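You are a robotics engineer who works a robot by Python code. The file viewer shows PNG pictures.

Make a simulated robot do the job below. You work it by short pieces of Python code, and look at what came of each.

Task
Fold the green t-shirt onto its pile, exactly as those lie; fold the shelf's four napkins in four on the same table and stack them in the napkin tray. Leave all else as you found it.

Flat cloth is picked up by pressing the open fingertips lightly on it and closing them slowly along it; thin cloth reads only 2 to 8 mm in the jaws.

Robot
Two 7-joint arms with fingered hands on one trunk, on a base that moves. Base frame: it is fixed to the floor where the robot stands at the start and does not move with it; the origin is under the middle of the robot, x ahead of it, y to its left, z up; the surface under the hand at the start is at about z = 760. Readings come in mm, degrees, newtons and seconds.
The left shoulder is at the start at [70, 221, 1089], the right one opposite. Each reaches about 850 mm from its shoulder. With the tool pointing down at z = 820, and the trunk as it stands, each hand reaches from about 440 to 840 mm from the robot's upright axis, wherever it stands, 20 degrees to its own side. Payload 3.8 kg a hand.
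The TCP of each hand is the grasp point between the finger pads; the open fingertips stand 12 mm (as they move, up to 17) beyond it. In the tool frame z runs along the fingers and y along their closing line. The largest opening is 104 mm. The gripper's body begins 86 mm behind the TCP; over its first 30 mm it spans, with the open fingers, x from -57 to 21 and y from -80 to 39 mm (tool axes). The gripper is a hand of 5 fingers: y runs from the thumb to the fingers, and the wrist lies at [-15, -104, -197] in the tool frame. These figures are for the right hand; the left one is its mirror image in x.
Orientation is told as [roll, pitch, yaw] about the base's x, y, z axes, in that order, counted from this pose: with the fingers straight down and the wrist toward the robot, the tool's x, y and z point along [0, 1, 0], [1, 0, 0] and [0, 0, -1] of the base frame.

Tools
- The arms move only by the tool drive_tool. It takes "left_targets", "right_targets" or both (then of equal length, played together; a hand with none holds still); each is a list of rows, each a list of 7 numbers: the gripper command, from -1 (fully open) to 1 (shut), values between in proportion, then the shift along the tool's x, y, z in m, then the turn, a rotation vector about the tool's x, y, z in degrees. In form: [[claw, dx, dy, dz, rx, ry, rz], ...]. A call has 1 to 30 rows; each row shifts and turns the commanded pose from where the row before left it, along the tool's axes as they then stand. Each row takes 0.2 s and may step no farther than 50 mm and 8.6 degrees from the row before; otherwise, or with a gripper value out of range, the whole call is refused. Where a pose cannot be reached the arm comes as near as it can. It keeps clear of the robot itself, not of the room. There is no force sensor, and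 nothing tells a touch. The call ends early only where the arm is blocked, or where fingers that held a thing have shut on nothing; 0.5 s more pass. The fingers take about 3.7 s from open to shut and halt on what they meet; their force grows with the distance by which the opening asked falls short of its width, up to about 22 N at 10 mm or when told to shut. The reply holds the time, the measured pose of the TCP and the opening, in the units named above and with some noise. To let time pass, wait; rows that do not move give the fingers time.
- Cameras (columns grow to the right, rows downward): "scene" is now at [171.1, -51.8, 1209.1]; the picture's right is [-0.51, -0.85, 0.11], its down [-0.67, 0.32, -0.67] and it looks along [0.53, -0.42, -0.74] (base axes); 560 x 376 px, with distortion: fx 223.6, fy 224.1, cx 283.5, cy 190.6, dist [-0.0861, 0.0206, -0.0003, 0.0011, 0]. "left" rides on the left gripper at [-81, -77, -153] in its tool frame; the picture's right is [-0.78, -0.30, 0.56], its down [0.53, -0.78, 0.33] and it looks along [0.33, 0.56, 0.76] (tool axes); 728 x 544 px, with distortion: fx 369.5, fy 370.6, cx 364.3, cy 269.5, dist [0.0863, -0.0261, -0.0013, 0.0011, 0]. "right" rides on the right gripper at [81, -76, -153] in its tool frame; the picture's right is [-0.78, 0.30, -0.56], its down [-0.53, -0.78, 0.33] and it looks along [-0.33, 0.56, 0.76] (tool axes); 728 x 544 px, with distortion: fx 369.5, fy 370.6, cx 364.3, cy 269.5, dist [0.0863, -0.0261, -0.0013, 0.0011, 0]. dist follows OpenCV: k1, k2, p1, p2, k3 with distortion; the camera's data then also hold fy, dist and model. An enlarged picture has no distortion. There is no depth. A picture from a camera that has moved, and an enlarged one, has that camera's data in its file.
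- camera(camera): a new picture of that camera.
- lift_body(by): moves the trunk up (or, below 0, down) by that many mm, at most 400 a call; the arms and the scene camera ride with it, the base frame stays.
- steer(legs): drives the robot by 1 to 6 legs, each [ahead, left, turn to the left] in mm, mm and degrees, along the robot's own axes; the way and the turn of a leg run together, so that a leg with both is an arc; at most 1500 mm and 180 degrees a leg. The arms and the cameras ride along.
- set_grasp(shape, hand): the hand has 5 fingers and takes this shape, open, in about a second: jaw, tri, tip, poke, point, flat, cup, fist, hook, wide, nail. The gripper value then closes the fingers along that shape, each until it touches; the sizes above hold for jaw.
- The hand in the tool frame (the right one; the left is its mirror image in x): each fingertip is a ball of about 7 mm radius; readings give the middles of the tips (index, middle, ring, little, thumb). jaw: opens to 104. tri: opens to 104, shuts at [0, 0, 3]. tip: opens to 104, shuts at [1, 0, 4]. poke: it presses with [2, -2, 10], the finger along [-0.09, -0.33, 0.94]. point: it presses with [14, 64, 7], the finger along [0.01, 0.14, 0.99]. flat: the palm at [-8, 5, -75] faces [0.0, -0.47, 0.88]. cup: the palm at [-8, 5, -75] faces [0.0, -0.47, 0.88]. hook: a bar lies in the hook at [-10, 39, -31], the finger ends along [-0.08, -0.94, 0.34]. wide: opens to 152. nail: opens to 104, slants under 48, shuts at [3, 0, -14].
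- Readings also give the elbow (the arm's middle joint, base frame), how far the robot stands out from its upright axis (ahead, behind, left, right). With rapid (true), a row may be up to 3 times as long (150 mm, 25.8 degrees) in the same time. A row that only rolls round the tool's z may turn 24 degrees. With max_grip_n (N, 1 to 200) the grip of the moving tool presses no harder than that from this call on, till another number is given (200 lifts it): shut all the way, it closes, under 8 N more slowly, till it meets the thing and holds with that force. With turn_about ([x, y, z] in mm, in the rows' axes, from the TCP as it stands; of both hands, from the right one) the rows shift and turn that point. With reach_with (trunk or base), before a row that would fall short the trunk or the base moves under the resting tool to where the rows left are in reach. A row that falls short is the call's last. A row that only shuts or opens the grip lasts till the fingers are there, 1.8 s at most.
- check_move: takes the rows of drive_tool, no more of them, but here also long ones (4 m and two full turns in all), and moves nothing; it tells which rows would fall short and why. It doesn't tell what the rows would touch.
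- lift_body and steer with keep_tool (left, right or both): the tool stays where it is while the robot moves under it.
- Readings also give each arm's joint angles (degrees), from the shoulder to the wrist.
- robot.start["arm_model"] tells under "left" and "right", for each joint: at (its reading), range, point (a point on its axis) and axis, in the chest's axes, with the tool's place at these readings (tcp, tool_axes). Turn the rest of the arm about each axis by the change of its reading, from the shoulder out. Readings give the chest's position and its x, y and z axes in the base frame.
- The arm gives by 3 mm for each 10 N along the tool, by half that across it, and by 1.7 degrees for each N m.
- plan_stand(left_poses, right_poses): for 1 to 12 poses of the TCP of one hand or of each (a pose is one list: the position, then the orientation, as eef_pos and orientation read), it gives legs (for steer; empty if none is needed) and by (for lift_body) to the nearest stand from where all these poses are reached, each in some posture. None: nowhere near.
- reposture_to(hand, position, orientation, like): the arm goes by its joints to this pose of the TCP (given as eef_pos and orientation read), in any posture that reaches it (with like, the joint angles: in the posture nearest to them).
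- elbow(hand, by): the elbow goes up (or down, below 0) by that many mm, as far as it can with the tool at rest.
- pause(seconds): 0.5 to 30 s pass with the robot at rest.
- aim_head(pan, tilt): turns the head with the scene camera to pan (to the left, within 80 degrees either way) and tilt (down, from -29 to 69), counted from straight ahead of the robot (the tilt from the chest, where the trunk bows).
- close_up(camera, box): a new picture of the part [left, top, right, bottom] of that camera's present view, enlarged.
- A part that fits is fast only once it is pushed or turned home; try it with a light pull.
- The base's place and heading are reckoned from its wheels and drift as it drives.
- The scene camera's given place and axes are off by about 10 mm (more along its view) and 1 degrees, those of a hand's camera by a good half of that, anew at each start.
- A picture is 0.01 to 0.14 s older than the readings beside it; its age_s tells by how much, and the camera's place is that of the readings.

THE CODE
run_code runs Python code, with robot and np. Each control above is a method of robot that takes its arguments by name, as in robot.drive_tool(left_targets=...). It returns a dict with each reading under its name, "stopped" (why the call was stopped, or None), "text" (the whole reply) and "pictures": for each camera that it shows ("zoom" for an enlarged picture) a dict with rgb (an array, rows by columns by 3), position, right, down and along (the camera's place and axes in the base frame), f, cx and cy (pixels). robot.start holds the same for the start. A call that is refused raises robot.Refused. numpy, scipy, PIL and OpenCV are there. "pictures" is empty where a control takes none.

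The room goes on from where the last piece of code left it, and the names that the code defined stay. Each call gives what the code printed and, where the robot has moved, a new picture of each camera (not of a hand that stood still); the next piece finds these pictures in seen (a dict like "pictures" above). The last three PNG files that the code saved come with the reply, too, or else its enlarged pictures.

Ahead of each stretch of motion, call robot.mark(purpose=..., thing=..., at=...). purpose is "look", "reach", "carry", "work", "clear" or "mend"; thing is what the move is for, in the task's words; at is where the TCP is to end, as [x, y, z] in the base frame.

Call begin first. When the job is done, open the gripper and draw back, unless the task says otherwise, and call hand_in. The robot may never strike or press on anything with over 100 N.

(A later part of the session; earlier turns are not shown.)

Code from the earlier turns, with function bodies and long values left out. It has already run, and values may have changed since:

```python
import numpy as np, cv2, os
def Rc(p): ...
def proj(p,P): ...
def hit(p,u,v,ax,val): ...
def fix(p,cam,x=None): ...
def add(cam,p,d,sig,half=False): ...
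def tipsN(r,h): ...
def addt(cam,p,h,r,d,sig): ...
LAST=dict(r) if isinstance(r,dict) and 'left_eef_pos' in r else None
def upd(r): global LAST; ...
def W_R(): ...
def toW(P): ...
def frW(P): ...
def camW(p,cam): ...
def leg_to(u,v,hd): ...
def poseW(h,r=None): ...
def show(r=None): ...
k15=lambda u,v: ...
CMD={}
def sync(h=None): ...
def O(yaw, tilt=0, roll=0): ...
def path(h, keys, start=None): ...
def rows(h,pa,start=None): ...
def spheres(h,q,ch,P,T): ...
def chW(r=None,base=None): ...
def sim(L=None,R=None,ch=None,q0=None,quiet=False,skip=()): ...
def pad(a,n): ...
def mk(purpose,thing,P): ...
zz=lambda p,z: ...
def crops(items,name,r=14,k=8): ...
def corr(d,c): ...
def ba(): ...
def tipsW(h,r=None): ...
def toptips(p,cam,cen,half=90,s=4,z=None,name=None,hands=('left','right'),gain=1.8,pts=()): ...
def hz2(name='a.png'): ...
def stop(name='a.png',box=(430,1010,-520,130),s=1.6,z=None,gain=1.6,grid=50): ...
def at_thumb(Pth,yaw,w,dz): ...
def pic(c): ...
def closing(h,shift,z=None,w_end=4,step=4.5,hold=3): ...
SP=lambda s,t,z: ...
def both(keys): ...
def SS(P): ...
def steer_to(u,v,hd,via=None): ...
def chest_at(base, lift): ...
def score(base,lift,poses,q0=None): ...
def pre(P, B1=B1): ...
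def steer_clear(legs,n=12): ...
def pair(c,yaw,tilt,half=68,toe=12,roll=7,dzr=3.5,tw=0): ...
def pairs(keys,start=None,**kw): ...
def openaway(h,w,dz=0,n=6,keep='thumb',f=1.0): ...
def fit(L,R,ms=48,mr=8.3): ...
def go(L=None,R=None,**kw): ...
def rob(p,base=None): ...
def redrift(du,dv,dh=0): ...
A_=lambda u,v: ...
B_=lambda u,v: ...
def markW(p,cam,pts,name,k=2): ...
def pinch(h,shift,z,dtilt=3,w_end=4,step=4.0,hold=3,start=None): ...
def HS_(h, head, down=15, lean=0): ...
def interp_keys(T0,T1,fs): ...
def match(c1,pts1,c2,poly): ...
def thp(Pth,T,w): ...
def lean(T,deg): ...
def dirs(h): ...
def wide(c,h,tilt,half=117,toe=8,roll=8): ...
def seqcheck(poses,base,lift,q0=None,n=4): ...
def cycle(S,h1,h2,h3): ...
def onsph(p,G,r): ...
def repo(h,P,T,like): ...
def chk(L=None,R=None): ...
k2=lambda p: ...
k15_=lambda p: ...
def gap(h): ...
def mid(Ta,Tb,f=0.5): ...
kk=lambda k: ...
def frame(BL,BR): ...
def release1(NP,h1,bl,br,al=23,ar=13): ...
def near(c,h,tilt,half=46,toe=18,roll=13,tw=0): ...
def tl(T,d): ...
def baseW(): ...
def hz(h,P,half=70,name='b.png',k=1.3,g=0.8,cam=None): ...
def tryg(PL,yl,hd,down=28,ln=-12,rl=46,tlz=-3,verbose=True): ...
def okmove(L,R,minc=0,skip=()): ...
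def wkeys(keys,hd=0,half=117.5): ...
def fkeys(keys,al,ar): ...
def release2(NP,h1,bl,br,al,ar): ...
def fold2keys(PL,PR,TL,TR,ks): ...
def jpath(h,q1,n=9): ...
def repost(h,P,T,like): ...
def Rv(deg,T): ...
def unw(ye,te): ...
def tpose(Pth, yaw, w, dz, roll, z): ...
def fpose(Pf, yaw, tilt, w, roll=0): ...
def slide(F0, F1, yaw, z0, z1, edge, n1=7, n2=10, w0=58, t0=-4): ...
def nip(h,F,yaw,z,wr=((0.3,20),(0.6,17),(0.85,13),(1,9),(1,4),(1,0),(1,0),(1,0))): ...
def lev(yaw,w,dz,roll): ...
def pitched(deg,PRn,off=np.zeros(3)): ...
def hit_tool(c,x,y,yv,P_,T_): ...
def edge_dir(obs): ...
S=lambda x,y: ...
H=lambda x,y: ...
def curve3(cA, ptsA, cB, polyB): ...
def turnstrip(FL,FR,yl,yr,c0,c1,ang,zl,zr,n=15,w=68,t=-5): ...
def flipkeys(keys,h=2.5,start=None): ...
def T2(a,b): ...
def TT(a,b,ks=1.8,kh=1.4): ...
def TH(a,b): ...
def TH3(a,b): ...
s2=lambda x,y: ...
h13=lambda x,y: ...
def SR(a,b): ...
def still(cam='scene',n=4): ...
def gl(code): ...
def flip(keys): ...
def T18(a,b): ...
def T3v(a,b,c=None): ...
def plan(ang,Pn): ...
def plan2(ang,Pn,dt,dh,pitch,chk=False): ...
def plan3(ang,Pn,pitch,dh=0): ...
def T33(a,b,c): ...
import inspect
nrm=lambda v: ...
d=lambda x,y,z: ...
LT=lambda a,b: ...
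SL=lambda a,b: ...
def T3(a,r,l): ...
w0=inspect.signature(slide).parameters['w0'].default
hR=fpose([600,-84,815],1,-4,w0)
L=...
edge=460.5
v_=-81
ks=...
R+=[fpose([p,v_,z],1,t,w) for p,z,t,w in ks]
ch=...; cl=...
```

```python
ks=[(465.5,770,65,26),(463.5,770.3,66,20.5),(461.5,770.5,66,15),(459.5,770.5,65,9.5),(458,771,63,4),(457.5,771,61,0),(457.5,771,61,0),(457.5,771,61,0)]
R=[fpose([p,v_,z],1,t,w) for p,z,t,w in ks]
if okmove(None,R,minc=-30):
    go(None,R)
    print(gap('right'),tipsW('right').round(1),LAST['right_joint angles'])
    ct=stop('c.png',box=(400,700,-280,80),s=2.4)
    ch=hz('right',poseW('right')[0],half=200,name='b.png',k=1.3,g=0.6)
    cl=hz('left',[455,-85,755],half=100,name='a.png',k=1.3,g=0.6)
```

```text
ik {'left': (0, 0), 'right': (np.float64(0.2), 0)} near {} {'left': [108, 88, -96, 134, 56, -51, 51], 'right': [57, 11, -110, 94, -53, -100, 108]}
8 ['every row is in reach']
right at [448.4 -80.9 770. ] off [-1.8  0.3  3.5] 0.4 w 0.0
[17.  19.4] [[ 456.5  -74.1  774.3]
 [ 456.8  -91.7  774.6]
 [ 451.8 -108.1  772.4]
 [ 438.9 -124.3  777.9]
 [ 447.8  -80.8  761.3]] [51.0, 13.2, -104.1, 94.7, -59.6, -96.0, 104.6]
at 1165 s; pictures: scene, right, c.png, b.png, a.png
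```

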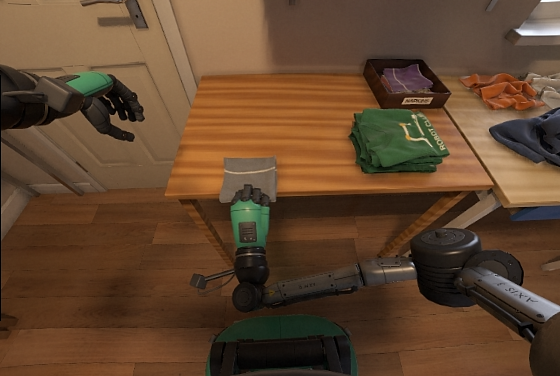

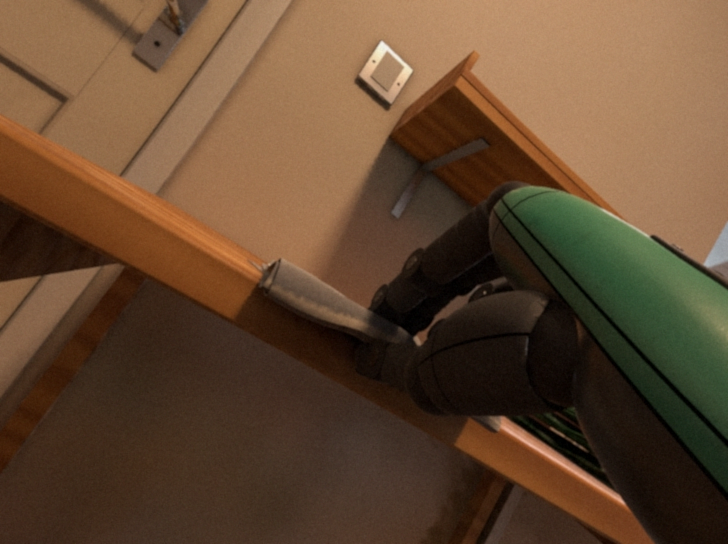

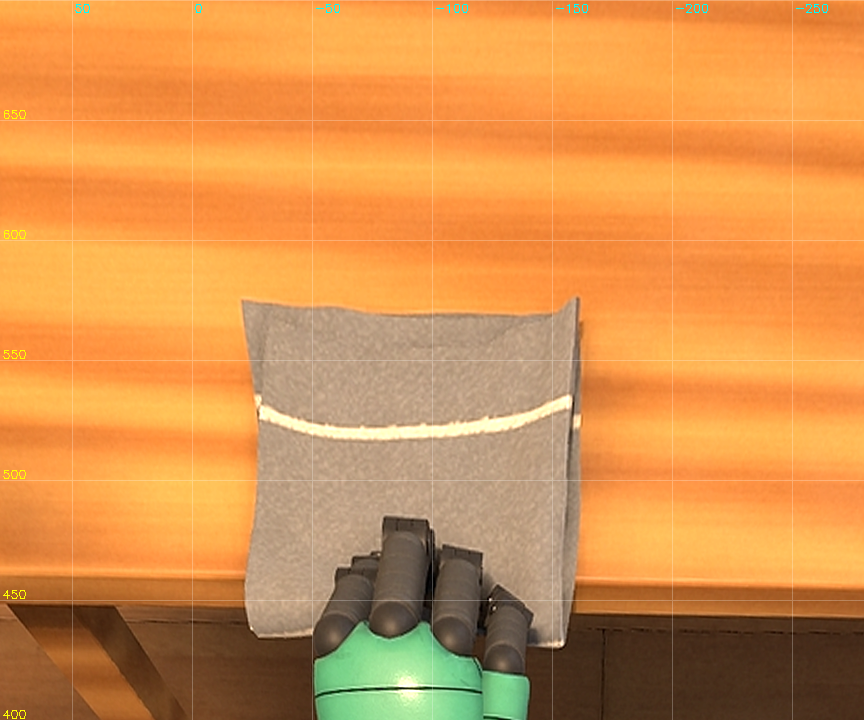

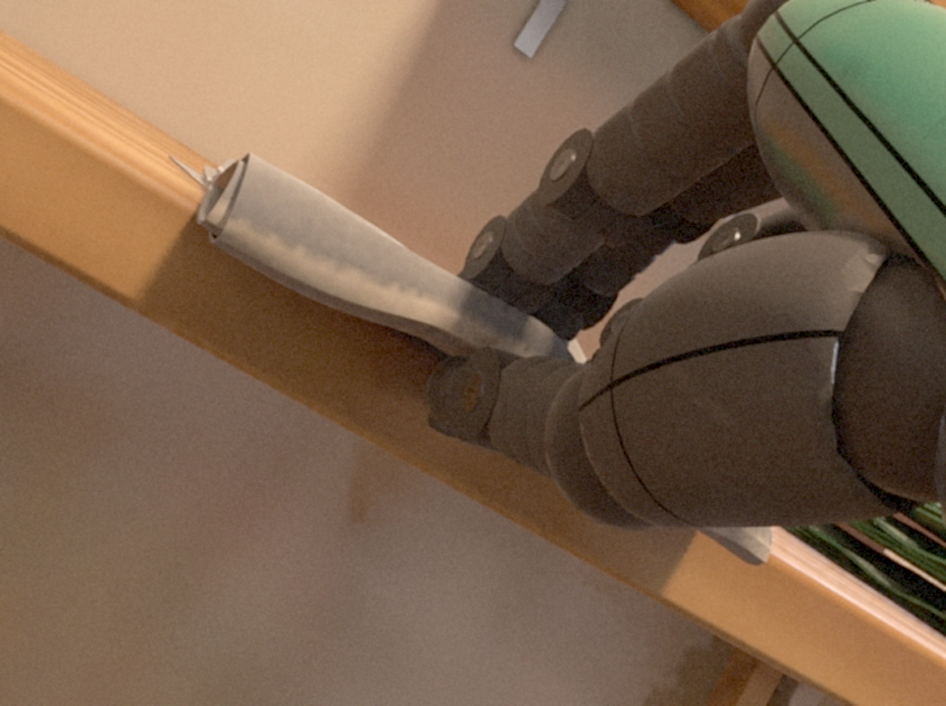

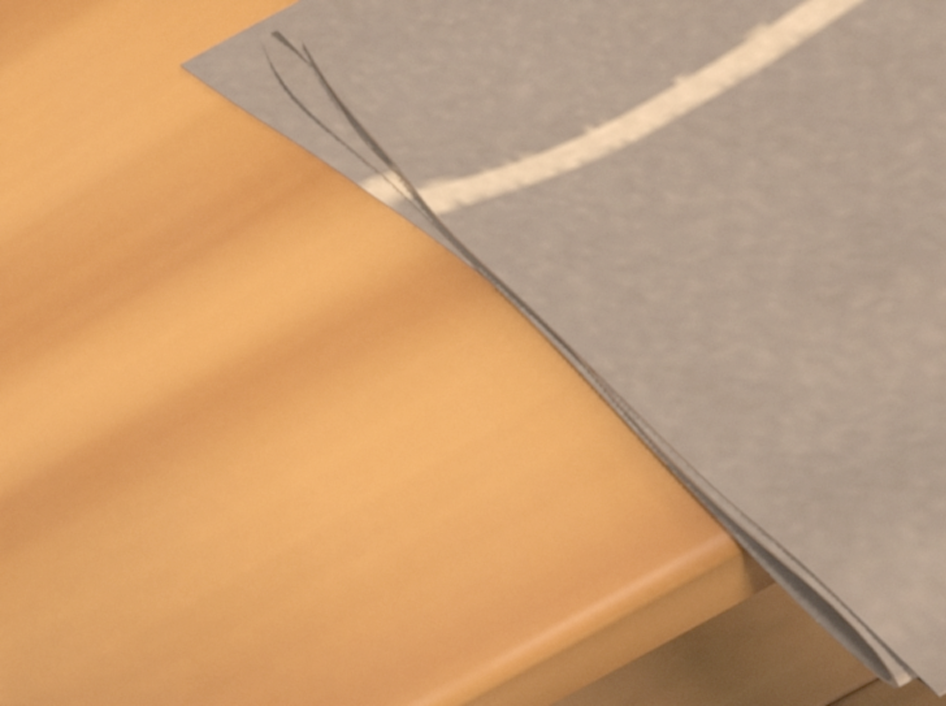

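```python
R=path('right',[(4,[446,v_,802],O(1,40),0),(3,[476,v_-4,860],O(1,22),0),(3,[508,v_-22,925],O(2,9),0)])
if okmove(None,R,minc=-30):
    robot.mark(purpose='carry',thing='gray napkin',at=frW([943,-640,810]).round().tolist())
    go(None,R)
    print(gap('right'),tipsW('right').round(1),LAST['right_joint angles'])
    cs=hz('scene',poseW('right')[0]+[0,0,-50],half=80,name='c.png',k=1.8,g=0.7)
    ch=hz('right',poseW('right')[0]+[0,0,-30],half=220,name='b.png',k=1.3,g=0.6)
    cl=hz('left',poseW('right')[0]+[0,0,-50],half=220,name='a.png',k=1.3,g=0.6)
```

```text
ik {'left': (0, 0), 'right': (np.float64(0.0), 9)} near {'arms': (29, 9, 'hand10', 'hand10')} {'left': [108, 88, -96, 134, 56, -51, 51], 'right': [66, 12, -59, 110, 15, -102, 61]}
10 ['every row is in reach']
right at [ 506.8 -103.   925.1] off [-1.2  0.   0.1] 0.3 w 0.0
[15.5 18.5] [[ 514.3  -99.   921.2]
 [ 514.7 -114.   921.9]
 [ 504.8 -130.8  925.7]
 [ 508.4 -146.2  937.9]
 [ 499.5 -103.6  920.5]] [65.8, 11.8, -58.9, 110.1, 15.6, -102.6, 60.7]
at 1169 s; pictures: scene, right, c.png, b.png, a.png
```

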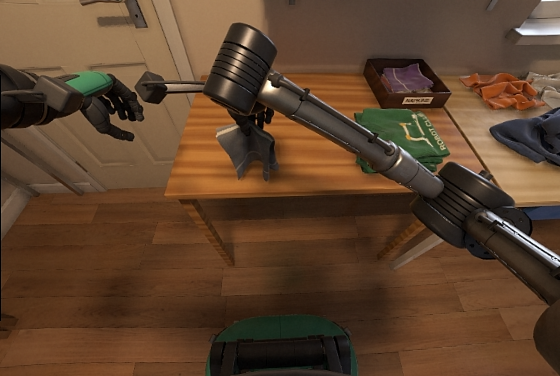

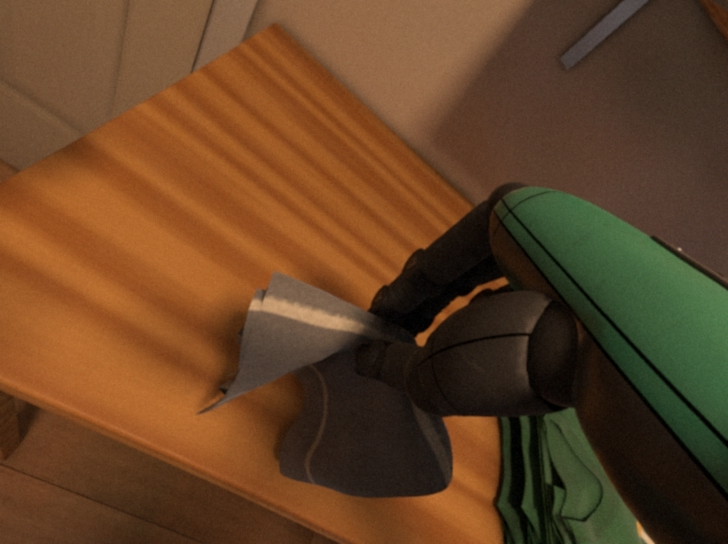

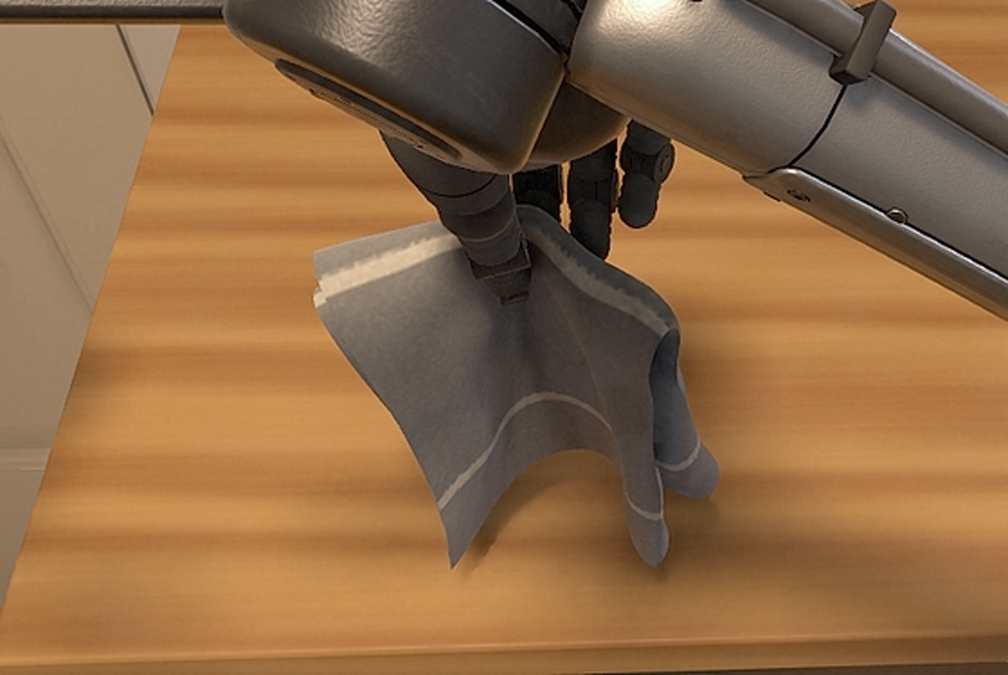

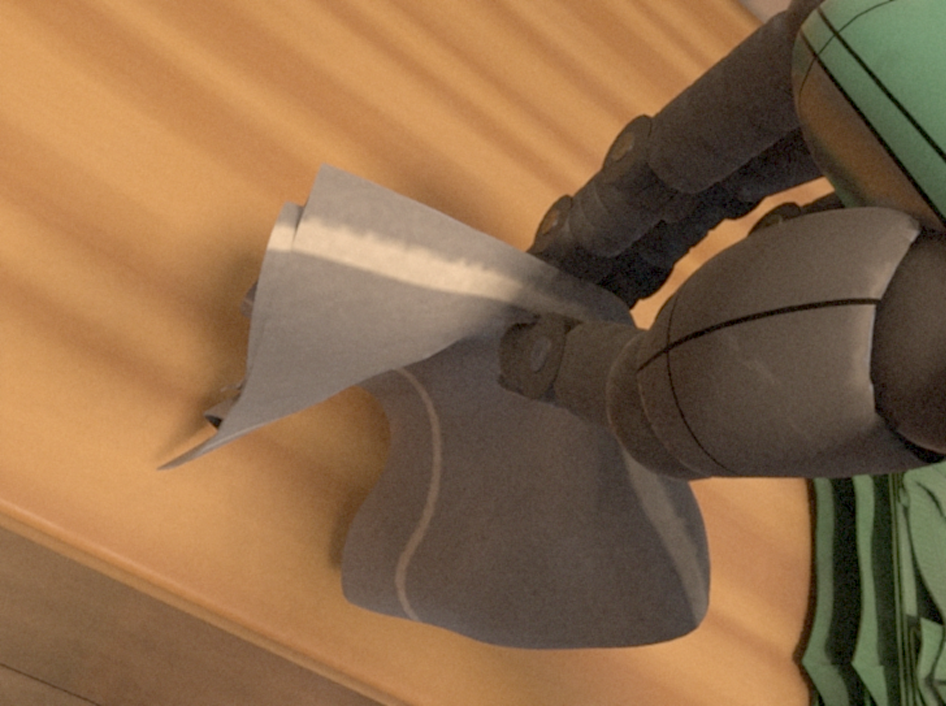

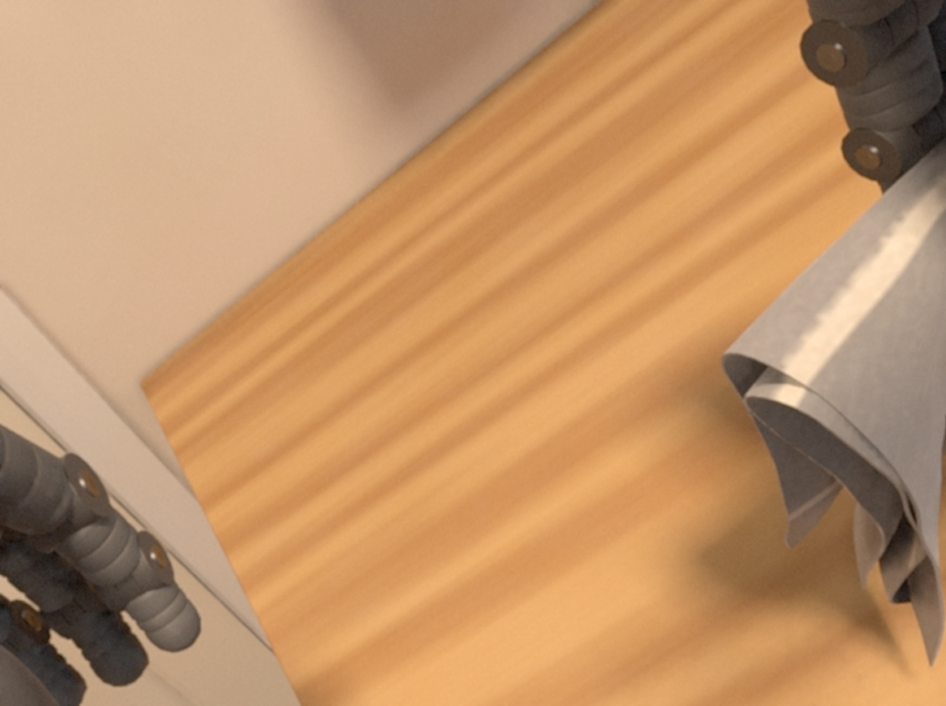

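```python
R=path('right',[(4,[514,-205,974],O(3,5),0),(5,[495,-338,985],O(5,3),0)])
if okmove(None,R,minc=0):
    go(None,R)
    steer_clear([(150,-440,0)])
    print(gap('right'),baseW())
```

```text
ik {'left': (0, 0), 'right': (np.float64(0.0), 8)} near {} {'left': [108, 88, -96, 134, 56, -51, 51], 'right': [56, 45, -26, 126, 46, -101, 39]}
9 ['every row is in reach']
right at [ 494.  -338.9  984.9] off [-1.  -0.9 -0.1] 0.1 w 0.0
{'shelf': (35, 'hand3', np.float64(1.0)), 'lip': (33, 'hand3', np.float64(1.0))}
[15.5 17.7] [ -11.97579966 -150.7311282    -0.7       ]
at 1172 s; pictures: scene, right
```

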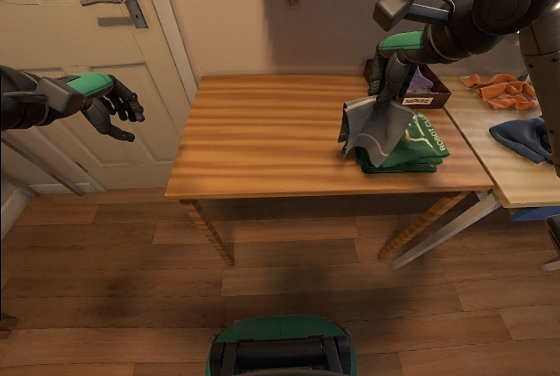

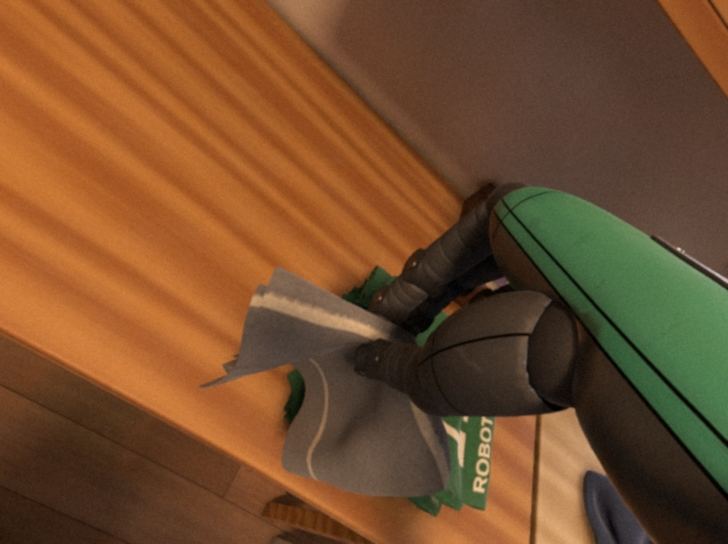

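```python
steer_to(150,-440,0)
upd(robot.aim_head(pan=-15,tilt=40))
print(gap('right'),poseW('right')[0].round(),LAST['right_joint angles'])
cs=hz('scene',[880,-620,800],half=70,name='a.png',k=2,g=0.7)
ch=hz('right',[880,-620,800],half=200,name='b.png',k=1.3,g=0.6)
cl=hz('left',[880,-620,800],half=150,name='c.png',k=1.3,g=0.6)
for c,k in ((cs,2),(ch,1.3),(cl,1.3)): print((proj(c,[[776,-518,814],[776,-728,814],[990,-515,814],[990,-728,814]])*k).round().tolist())
```

```text
base [ 1.544e+02 -4.287e+02 -4.000e-01] {'left': [-3.5, -2.2, 1.1], 'right': [-4.4, -2.5, 0.9]}
[15.5 17.7] [ 659. -618.  985.] [55.1, 44.3, -25.4, 125.9, 45.6, -101.3, 39.1]
[[356.0, 572.0], [922.0, 491.0], [257.0, 230.0], [738.0, 181.0]]
[[191.0, 340.0], [587.0, 632.0], [410.0, 85.0], [690.0, 335.0]]
[[1072.0, 149.0], [-13000.0, -13000.0], [470.0, 69.0], [1013.0, -369.0]]
at 1177 s; pictures: scene, right, left, a.png, b.png, c.png
```

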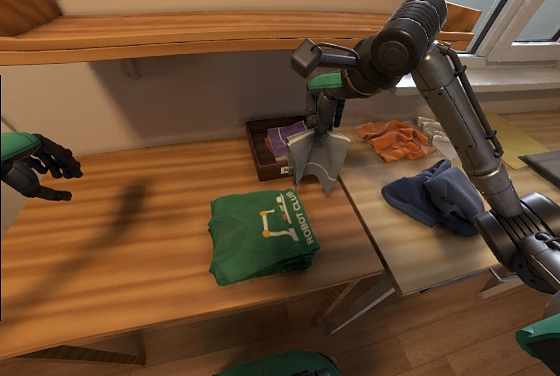

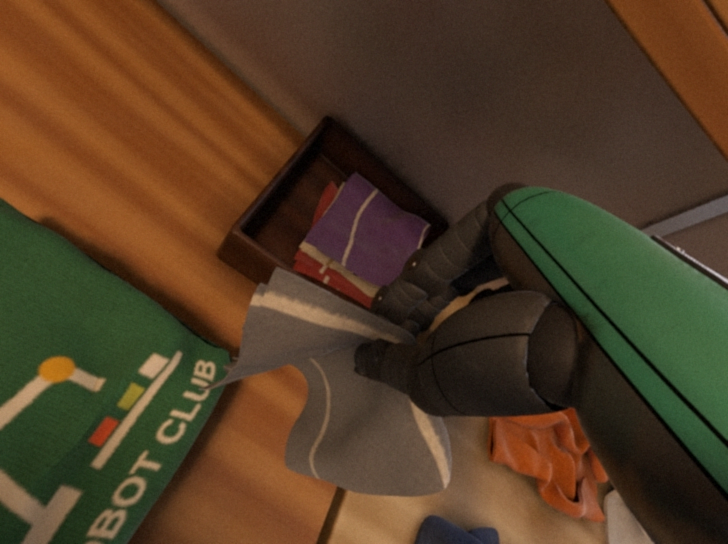

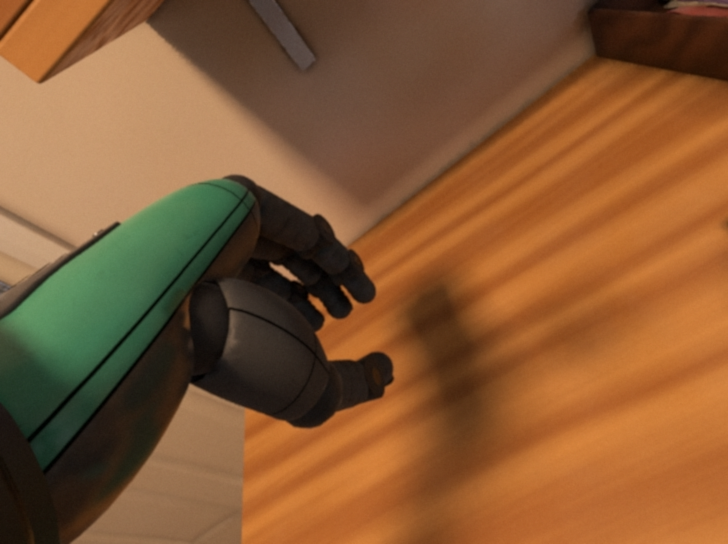

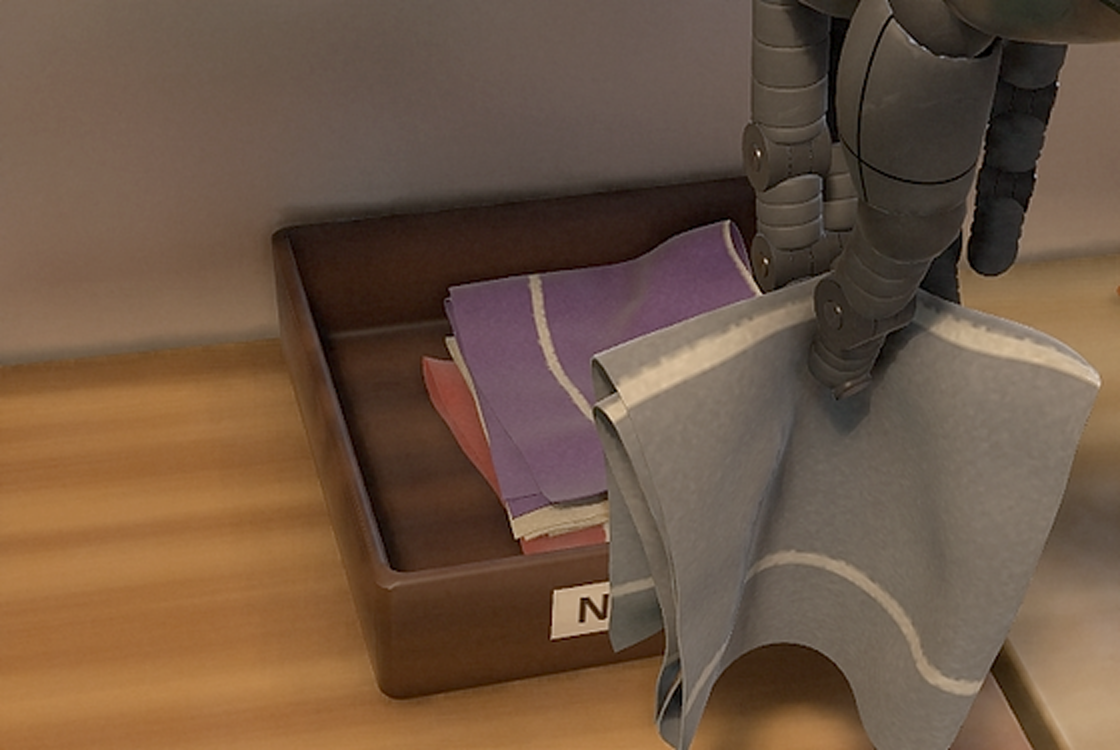

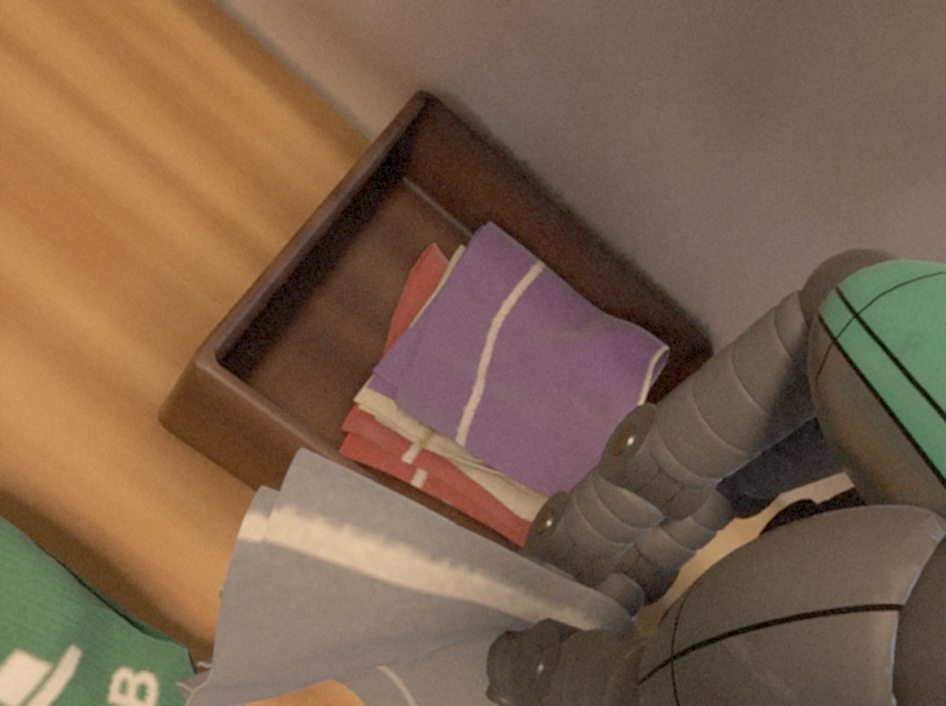

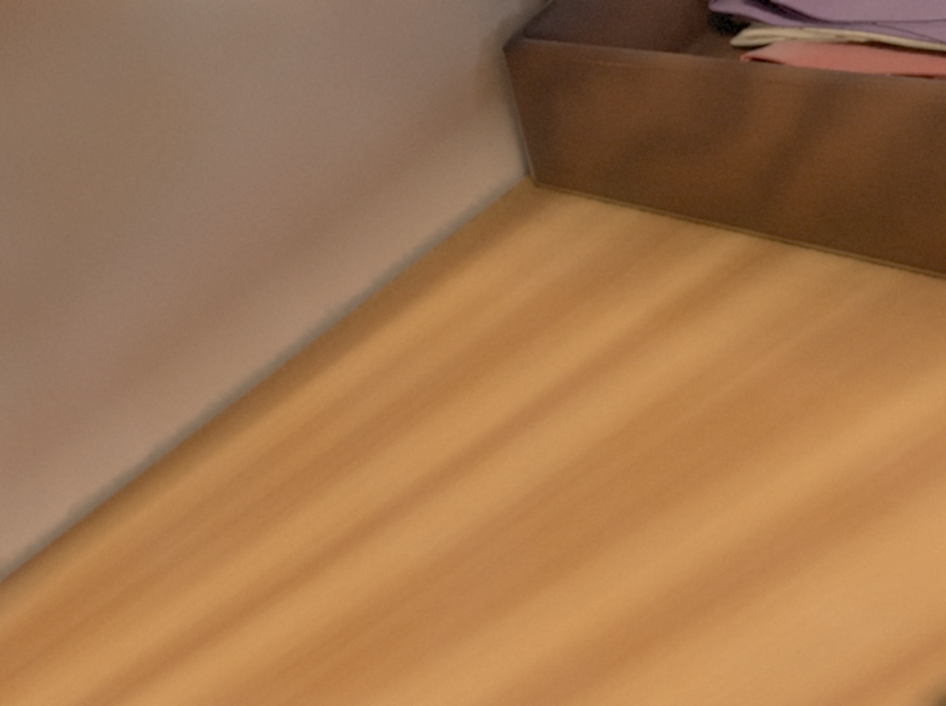

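```python
print('FL inner',SR((392,571),(215,358)),hit(cs,*s2(392,571),2,814),hit(ch,*h13(215,358),2,814))
print('BL inner',SR((289,236),(424,100)),hit(cs,*s2(289,236),2,814),hit(ch,*h13(424,100),2,814),T33((289,236),(424,100),(522,38)))
print('BR inner',hit(ch,*h13(708,342),2,814))
print('purple BL',SR((449,288),(490,222)))
print('purple BR',SR((727,221),(667,346)))
print('purple stripe back',SR((534,275),(540,262)))
print('purple FL',SR((511,516),(368,386)))
print('beige FL',SR((516,538),(354,401)))
print('red BL',SR((423,357),(434,242)))
print('gray fold left',SR((593,357),(301,449)),poseW('right')[0].round())
print('gray stripe left',SR((625,400),(268,522)))
```

```text
FL inner (array([ 776.5, -529.7,  812.3]), [0.9, 0.9]) [ 774. -530.  814.] [ 776. -529.  814.]
BL inner (array([ 983.2, -526.5,  815.8]), [1.8, 1.8]) [ 983. -527.  814.] [ 988. -525.  814.] (array([ 976.4, -526.4,  819.6]), [1.2, 2.6, 1.5])
BR inner [ 997. -742.  814.]
purple BL (array([ 999. , -597.8,  770.3]), [1.3, 1.3])
purple BR (array([1007.1, -732.6,  783.2]), [0.3, 0.3])
purple stripe back (array([ 999.2, -637. ,  772.1]), [1.6, 1.6])
purple FL (array([ 850.2, -591.5,  762.9]), [0.3, 0.3])
beige FL (array([ 837.2, -590.1,  763. ]), [0.6, 0.6])
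red BL (array([ 963.8, -578.3,  760.9]), [1.5, 1.5])
gray fold left (array([ 664.1, -561.2,  977.4]), [0.6, 0.6]) [ 659. -618.  985.]
gray stripe left (array([ 648.2, -564.2,  976.4]), [1.0, 1.0])
at 1177 s; pictures: none, as the robot has not moved
```

```python
sync('right');CMD['right'][2]=0;sync('left')
vv=-648
keys=[(3,[700,-636,955],O(12,3),0),(2,[734,-644,919],O(17,2),0),(2,[768,vv,888],O(17,3),0),(2,[806,vv,865],O(15,6),0),(2,[842,vv,852],O(13,9),0),(2,[874,vv,844],O(10,10),0)]
R=path('right',keys)
if okmove(None,R,minc=5):
    robot.mark(purpose='carry',thing='gray napkin',at=frW([943,vv,810]).round().tolist())
    go(None,R)
    print(gap('right'),LAST['right_joint angles'])
    cs=hz('scene',[860,-630,810],half=60,name='a.png',k=2,g=0.7)
    ch=hz('right',[850,-640,810],half=300,name='b.png',k=1.3,g=0.6)
```

```text
ik {'left': (0, 0), 'right': (np.float64(0.0), 12)} near {('right', 'shelf'): (15, 1, 'hand3'), ('right', 'lip'): (13, 1, 'hand3')} {'left': [108, 88, -96, 134, 56, -51, 51], 'right': [59, 28, -33, 73, 36, -59, 11]}
13 ['every row is in reach']
right at [ 873.5 -647.7  843.7] off [-0.5  0.3 -0.3] 0.4 w 0.0
[15.  17.8] [59.0, 27.6, -32.5, 73.1, 35.9, -59.9, 10.1]
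at 1180 s; pictures: scene, right, a.png, b.png
```

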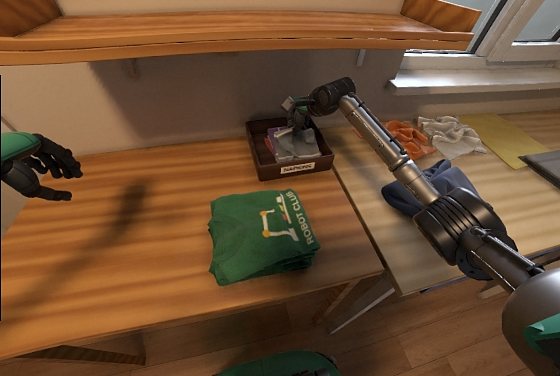

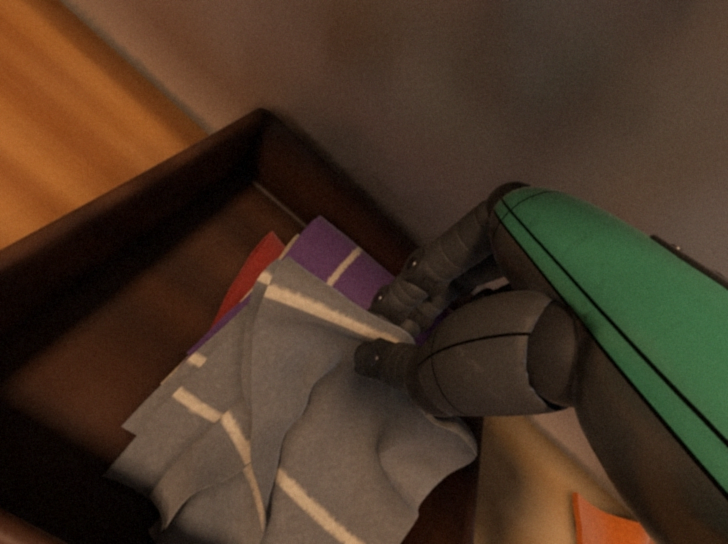

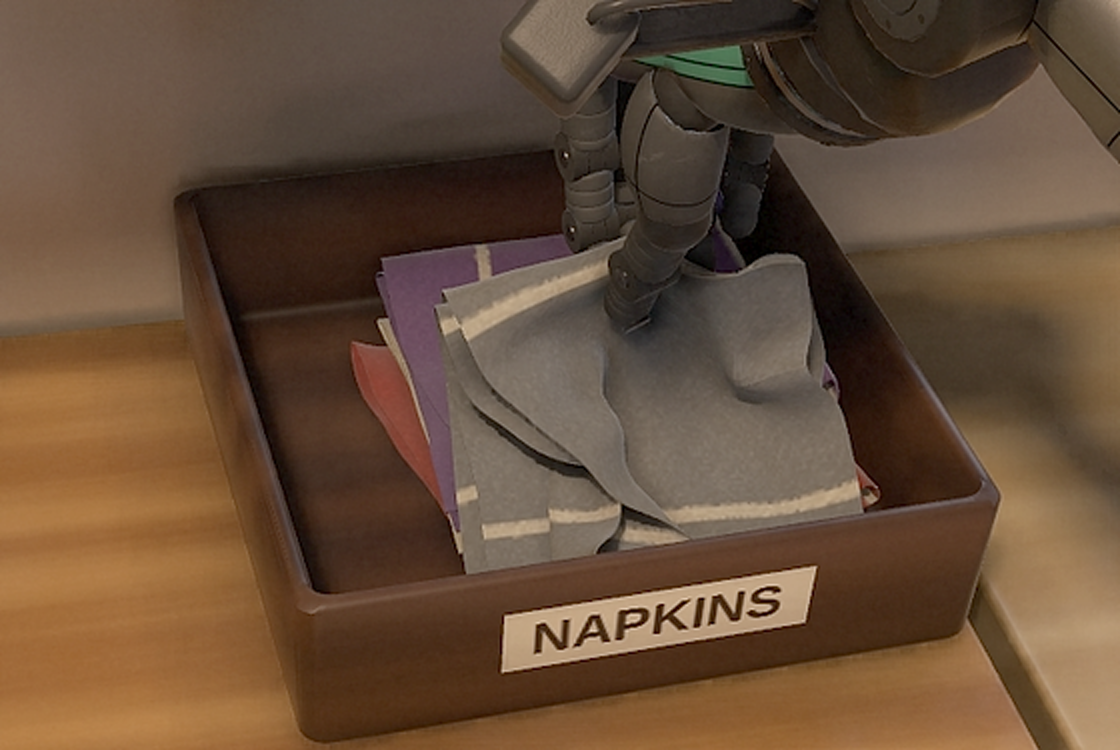

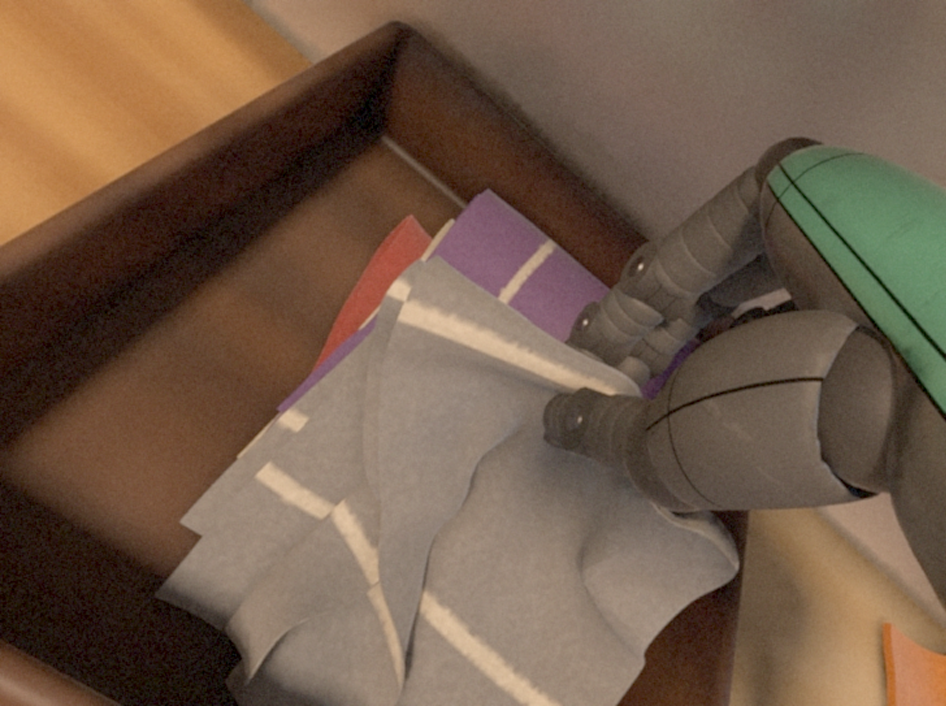

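```python
still()
cs=hz('scene',[840,-640,810],half=32,name='a.png',k=2,g=0.7)
ch=hz('right',[820,-630,795],half=190,name='b.png',k=1.3,g=0.6)
cl=camW(pic('left'),'left');print(proj(cl,[[840,-630,810]]))
```

```text
0 0 0 0 [[828.35873863 -62.89636921]]
at 1180 s; pictures: a.png, b.png
```

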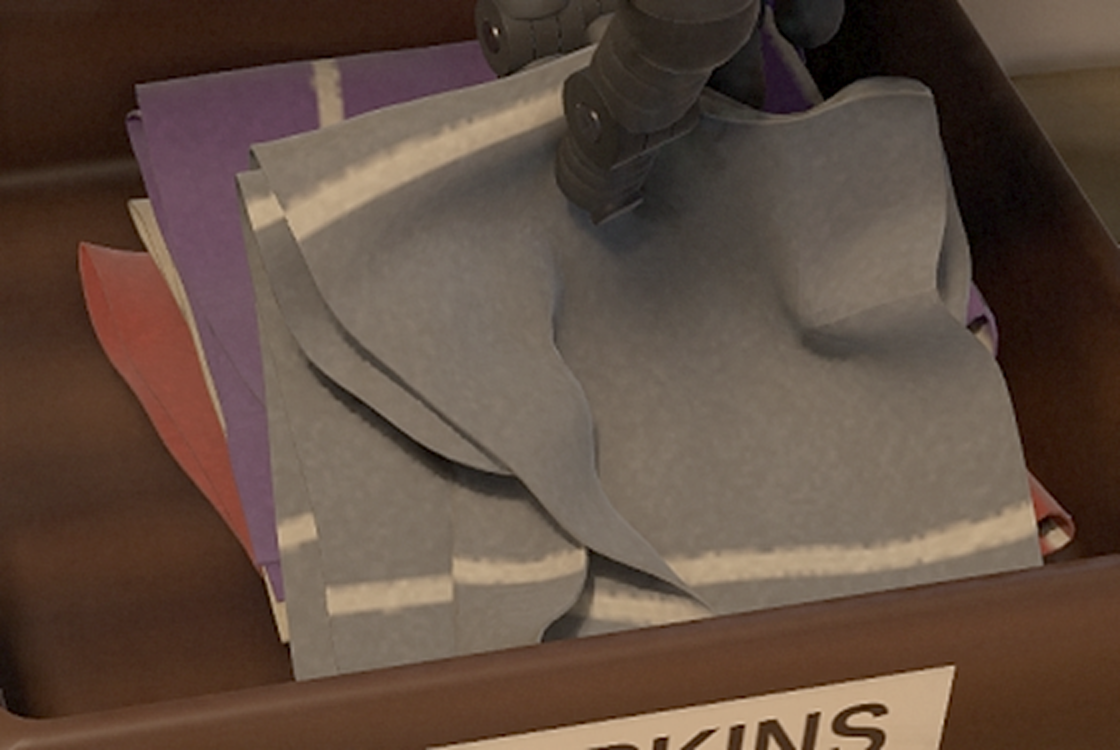

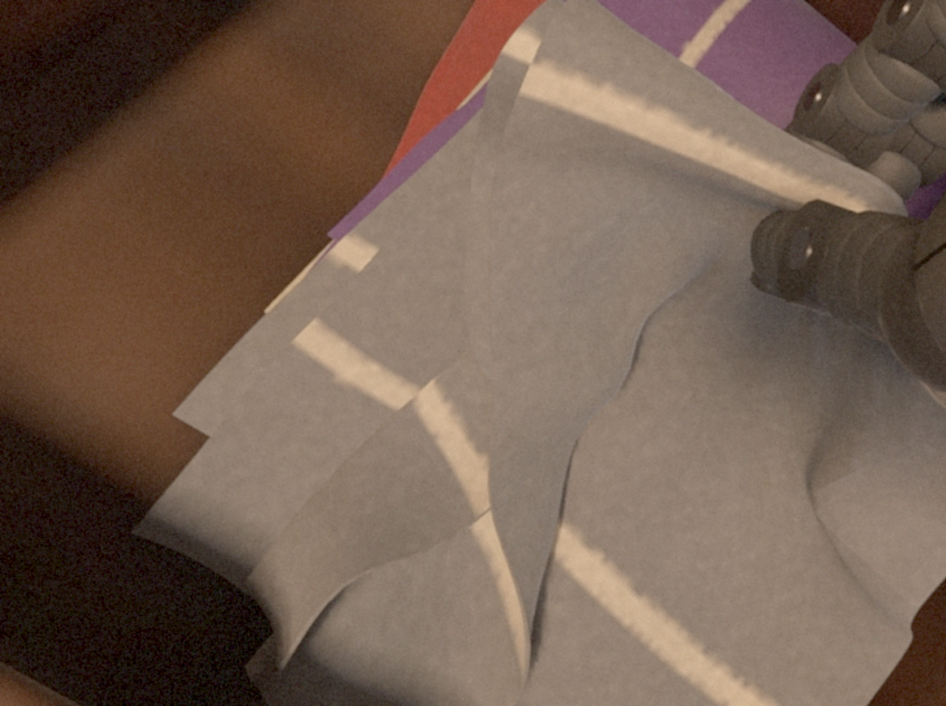

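```python
R=path('right',[(3,[850,vv,864],O(4,8),0),(3,[826,vv,878],O(-2,6),0)])
if okmove(None,R,minc=5):
    robot.mark(purpose='mend',thing='gray napkin',at=frW(R[-1][0]).round().tolist())
    go(None,R)
    print(gap('right'),LAST['right_joint angles'])
    still()
    cs=hz('scene',[830,-640,820],half=42,name='a.png',k=2,g=0.7)
    ch=hz('right',[810,-640,810],half=220,name='b.png',k=1.3,g=0.6)
```

```text
ik {'left': (0, 0), 'right': (np.float64(0.3), 3)} near {('right', 'shelf'): (-1, 4, 'wrist'), ('right', 'lip'): (-2, 4, 'wrist')} {'left': [108, 88, -96, 134, 56, -51, 51], 'right': [57, 31, -32, 89, 27, -76, 29]}
6 ['every row is in reach']
NOT RUN
at 1180 s; pictures: scene
```

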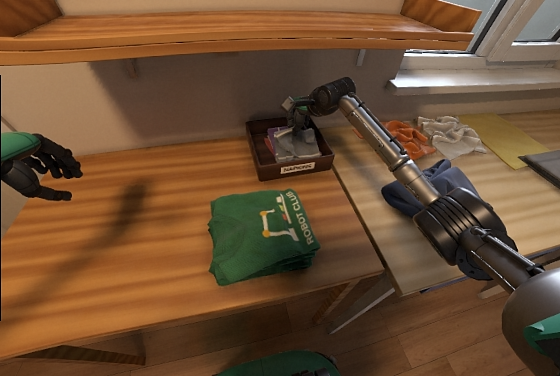

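```python
R=path('right',[(3,[844,vv,860],O(4,11),0),(3,[812,vv,877],O(-2,8),0)])
if okmove(None,R,minc=10):
    robot.mark(purpose='mend',thing='gray napkin',at=frW(R[-1][0]).round().tolist())
    go(None,R)
    print(gap('right'),LAST['right_joint angles'])
    still()
    cs=hz('scene',[830,-640,820],half=42,name='a.png',k=2,g=0.7)
    ch=hz('right',[810,-640,810],half=220,name='b.png',k=1.3,g=0.6)
```

```text
ik {'left': (0, 0), 'right': (np.float64(0.0), 5)} near {('right', 'shelf'): (18, 4, 'wrist'), ('right', 'lip'): (16, 4, 'wrist')} {'left': [108, 88, -96, 134, 56, -51, 51], 'right': [53, 32, -31, 94, 26, -76, 30]}
6 ['every row is in reach']
right at [ 811.9 -648.1  876.5] off [-0.1 -0.1 -0.5] 0.1 w 0.0
[15.4 17.1] [52.9, 32.8, -31.1, 94.1, 26.0, -75.6, 30.9]
29 0 0 0
at 1183 s; pictures: scene, right, a.png, b.png
```

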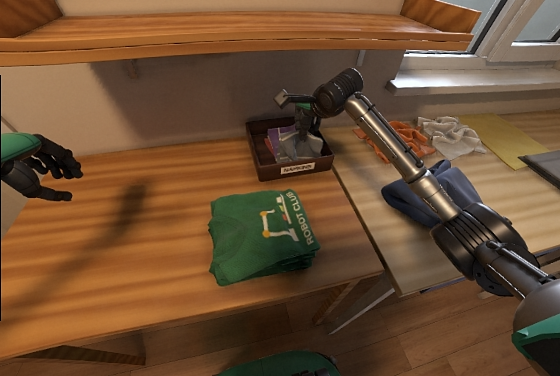

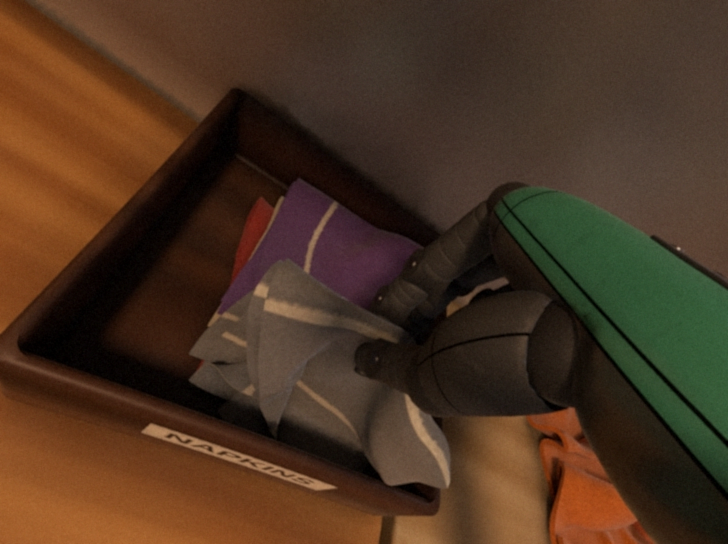

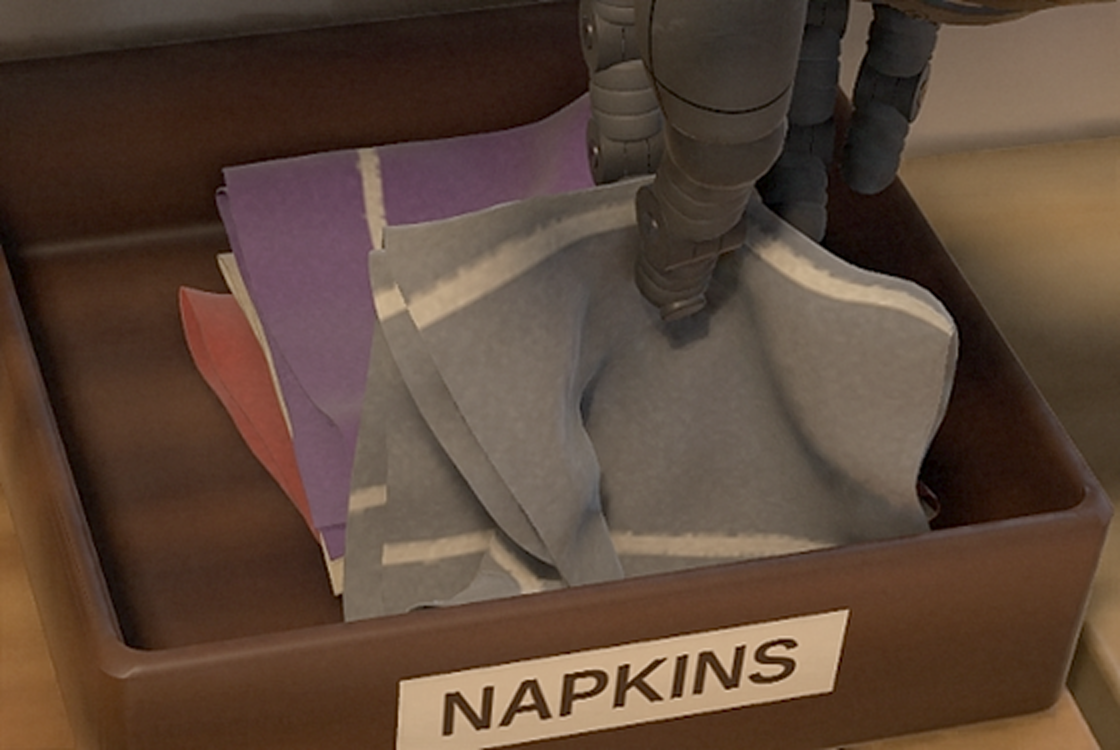

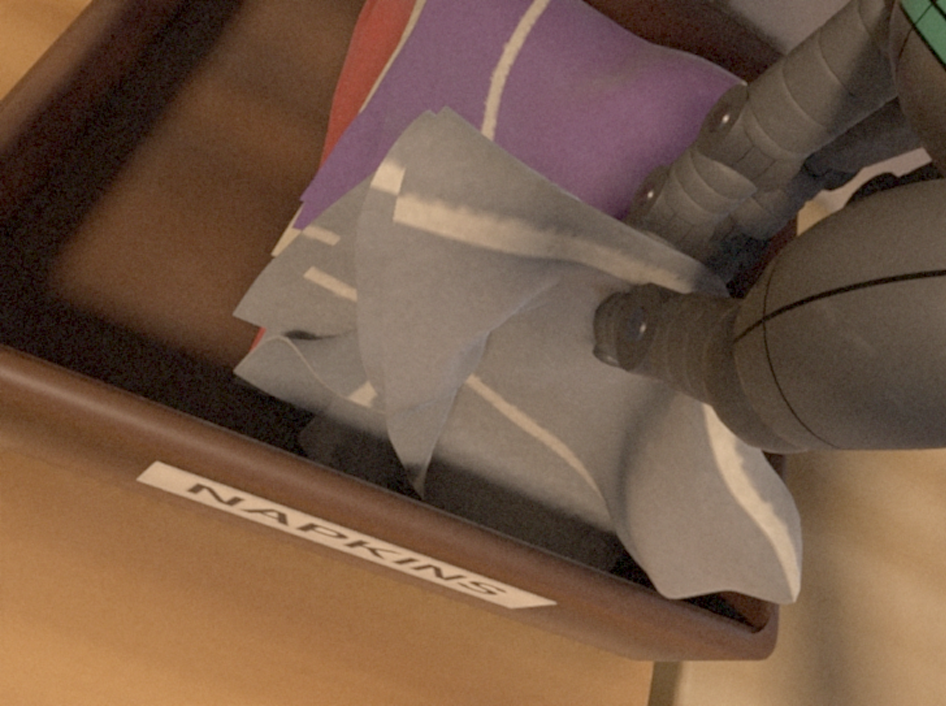

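```python
R=path('right',[(2,[812,vv+4,895],O(-3,12),0),(3,[812,vv+12,918],O(-4,16),0)])
if okmove(None,R,minc=8):
    robot.mark(purpose='mend',thing='gray napkin',at=frW(R[-1][0]).round().tolist())
    go(None,R)
    print(gap('right'),LAST['right_joint angles'])
    still()
    cs=hz('scene',[812,-630,845],half=46,name='a.png',k=2,g=0.7)
    ch=hz('right',[810,-630,840],half=220,name='b.png',k=1.3,g=0.6)
```

```text
ik {'left': (0, 0), 'right': (np.float64(0.2), 1)} near {('right', 'shelf'): (24, 0, 'wrist'), ('right', 'lip'): (22, 0, 'wrist')} {'left': [107, 88, -96, 134, 56, -51, 51], 'right': [52, 33, -31, 101, 20, -76, 36]}
5 ['every row is in reach']
right at [ 812.  -635.7  917.2] off [-0.   0.3 -0.8] 0.3 w 0.0
[15.4 17.1] [52.2, 33.0, -30.7, 101.1, 19.5, -75.8, 36.2]
16 0 0 0
at 1185 s; pictures: scene, right, a.png, b.png
```

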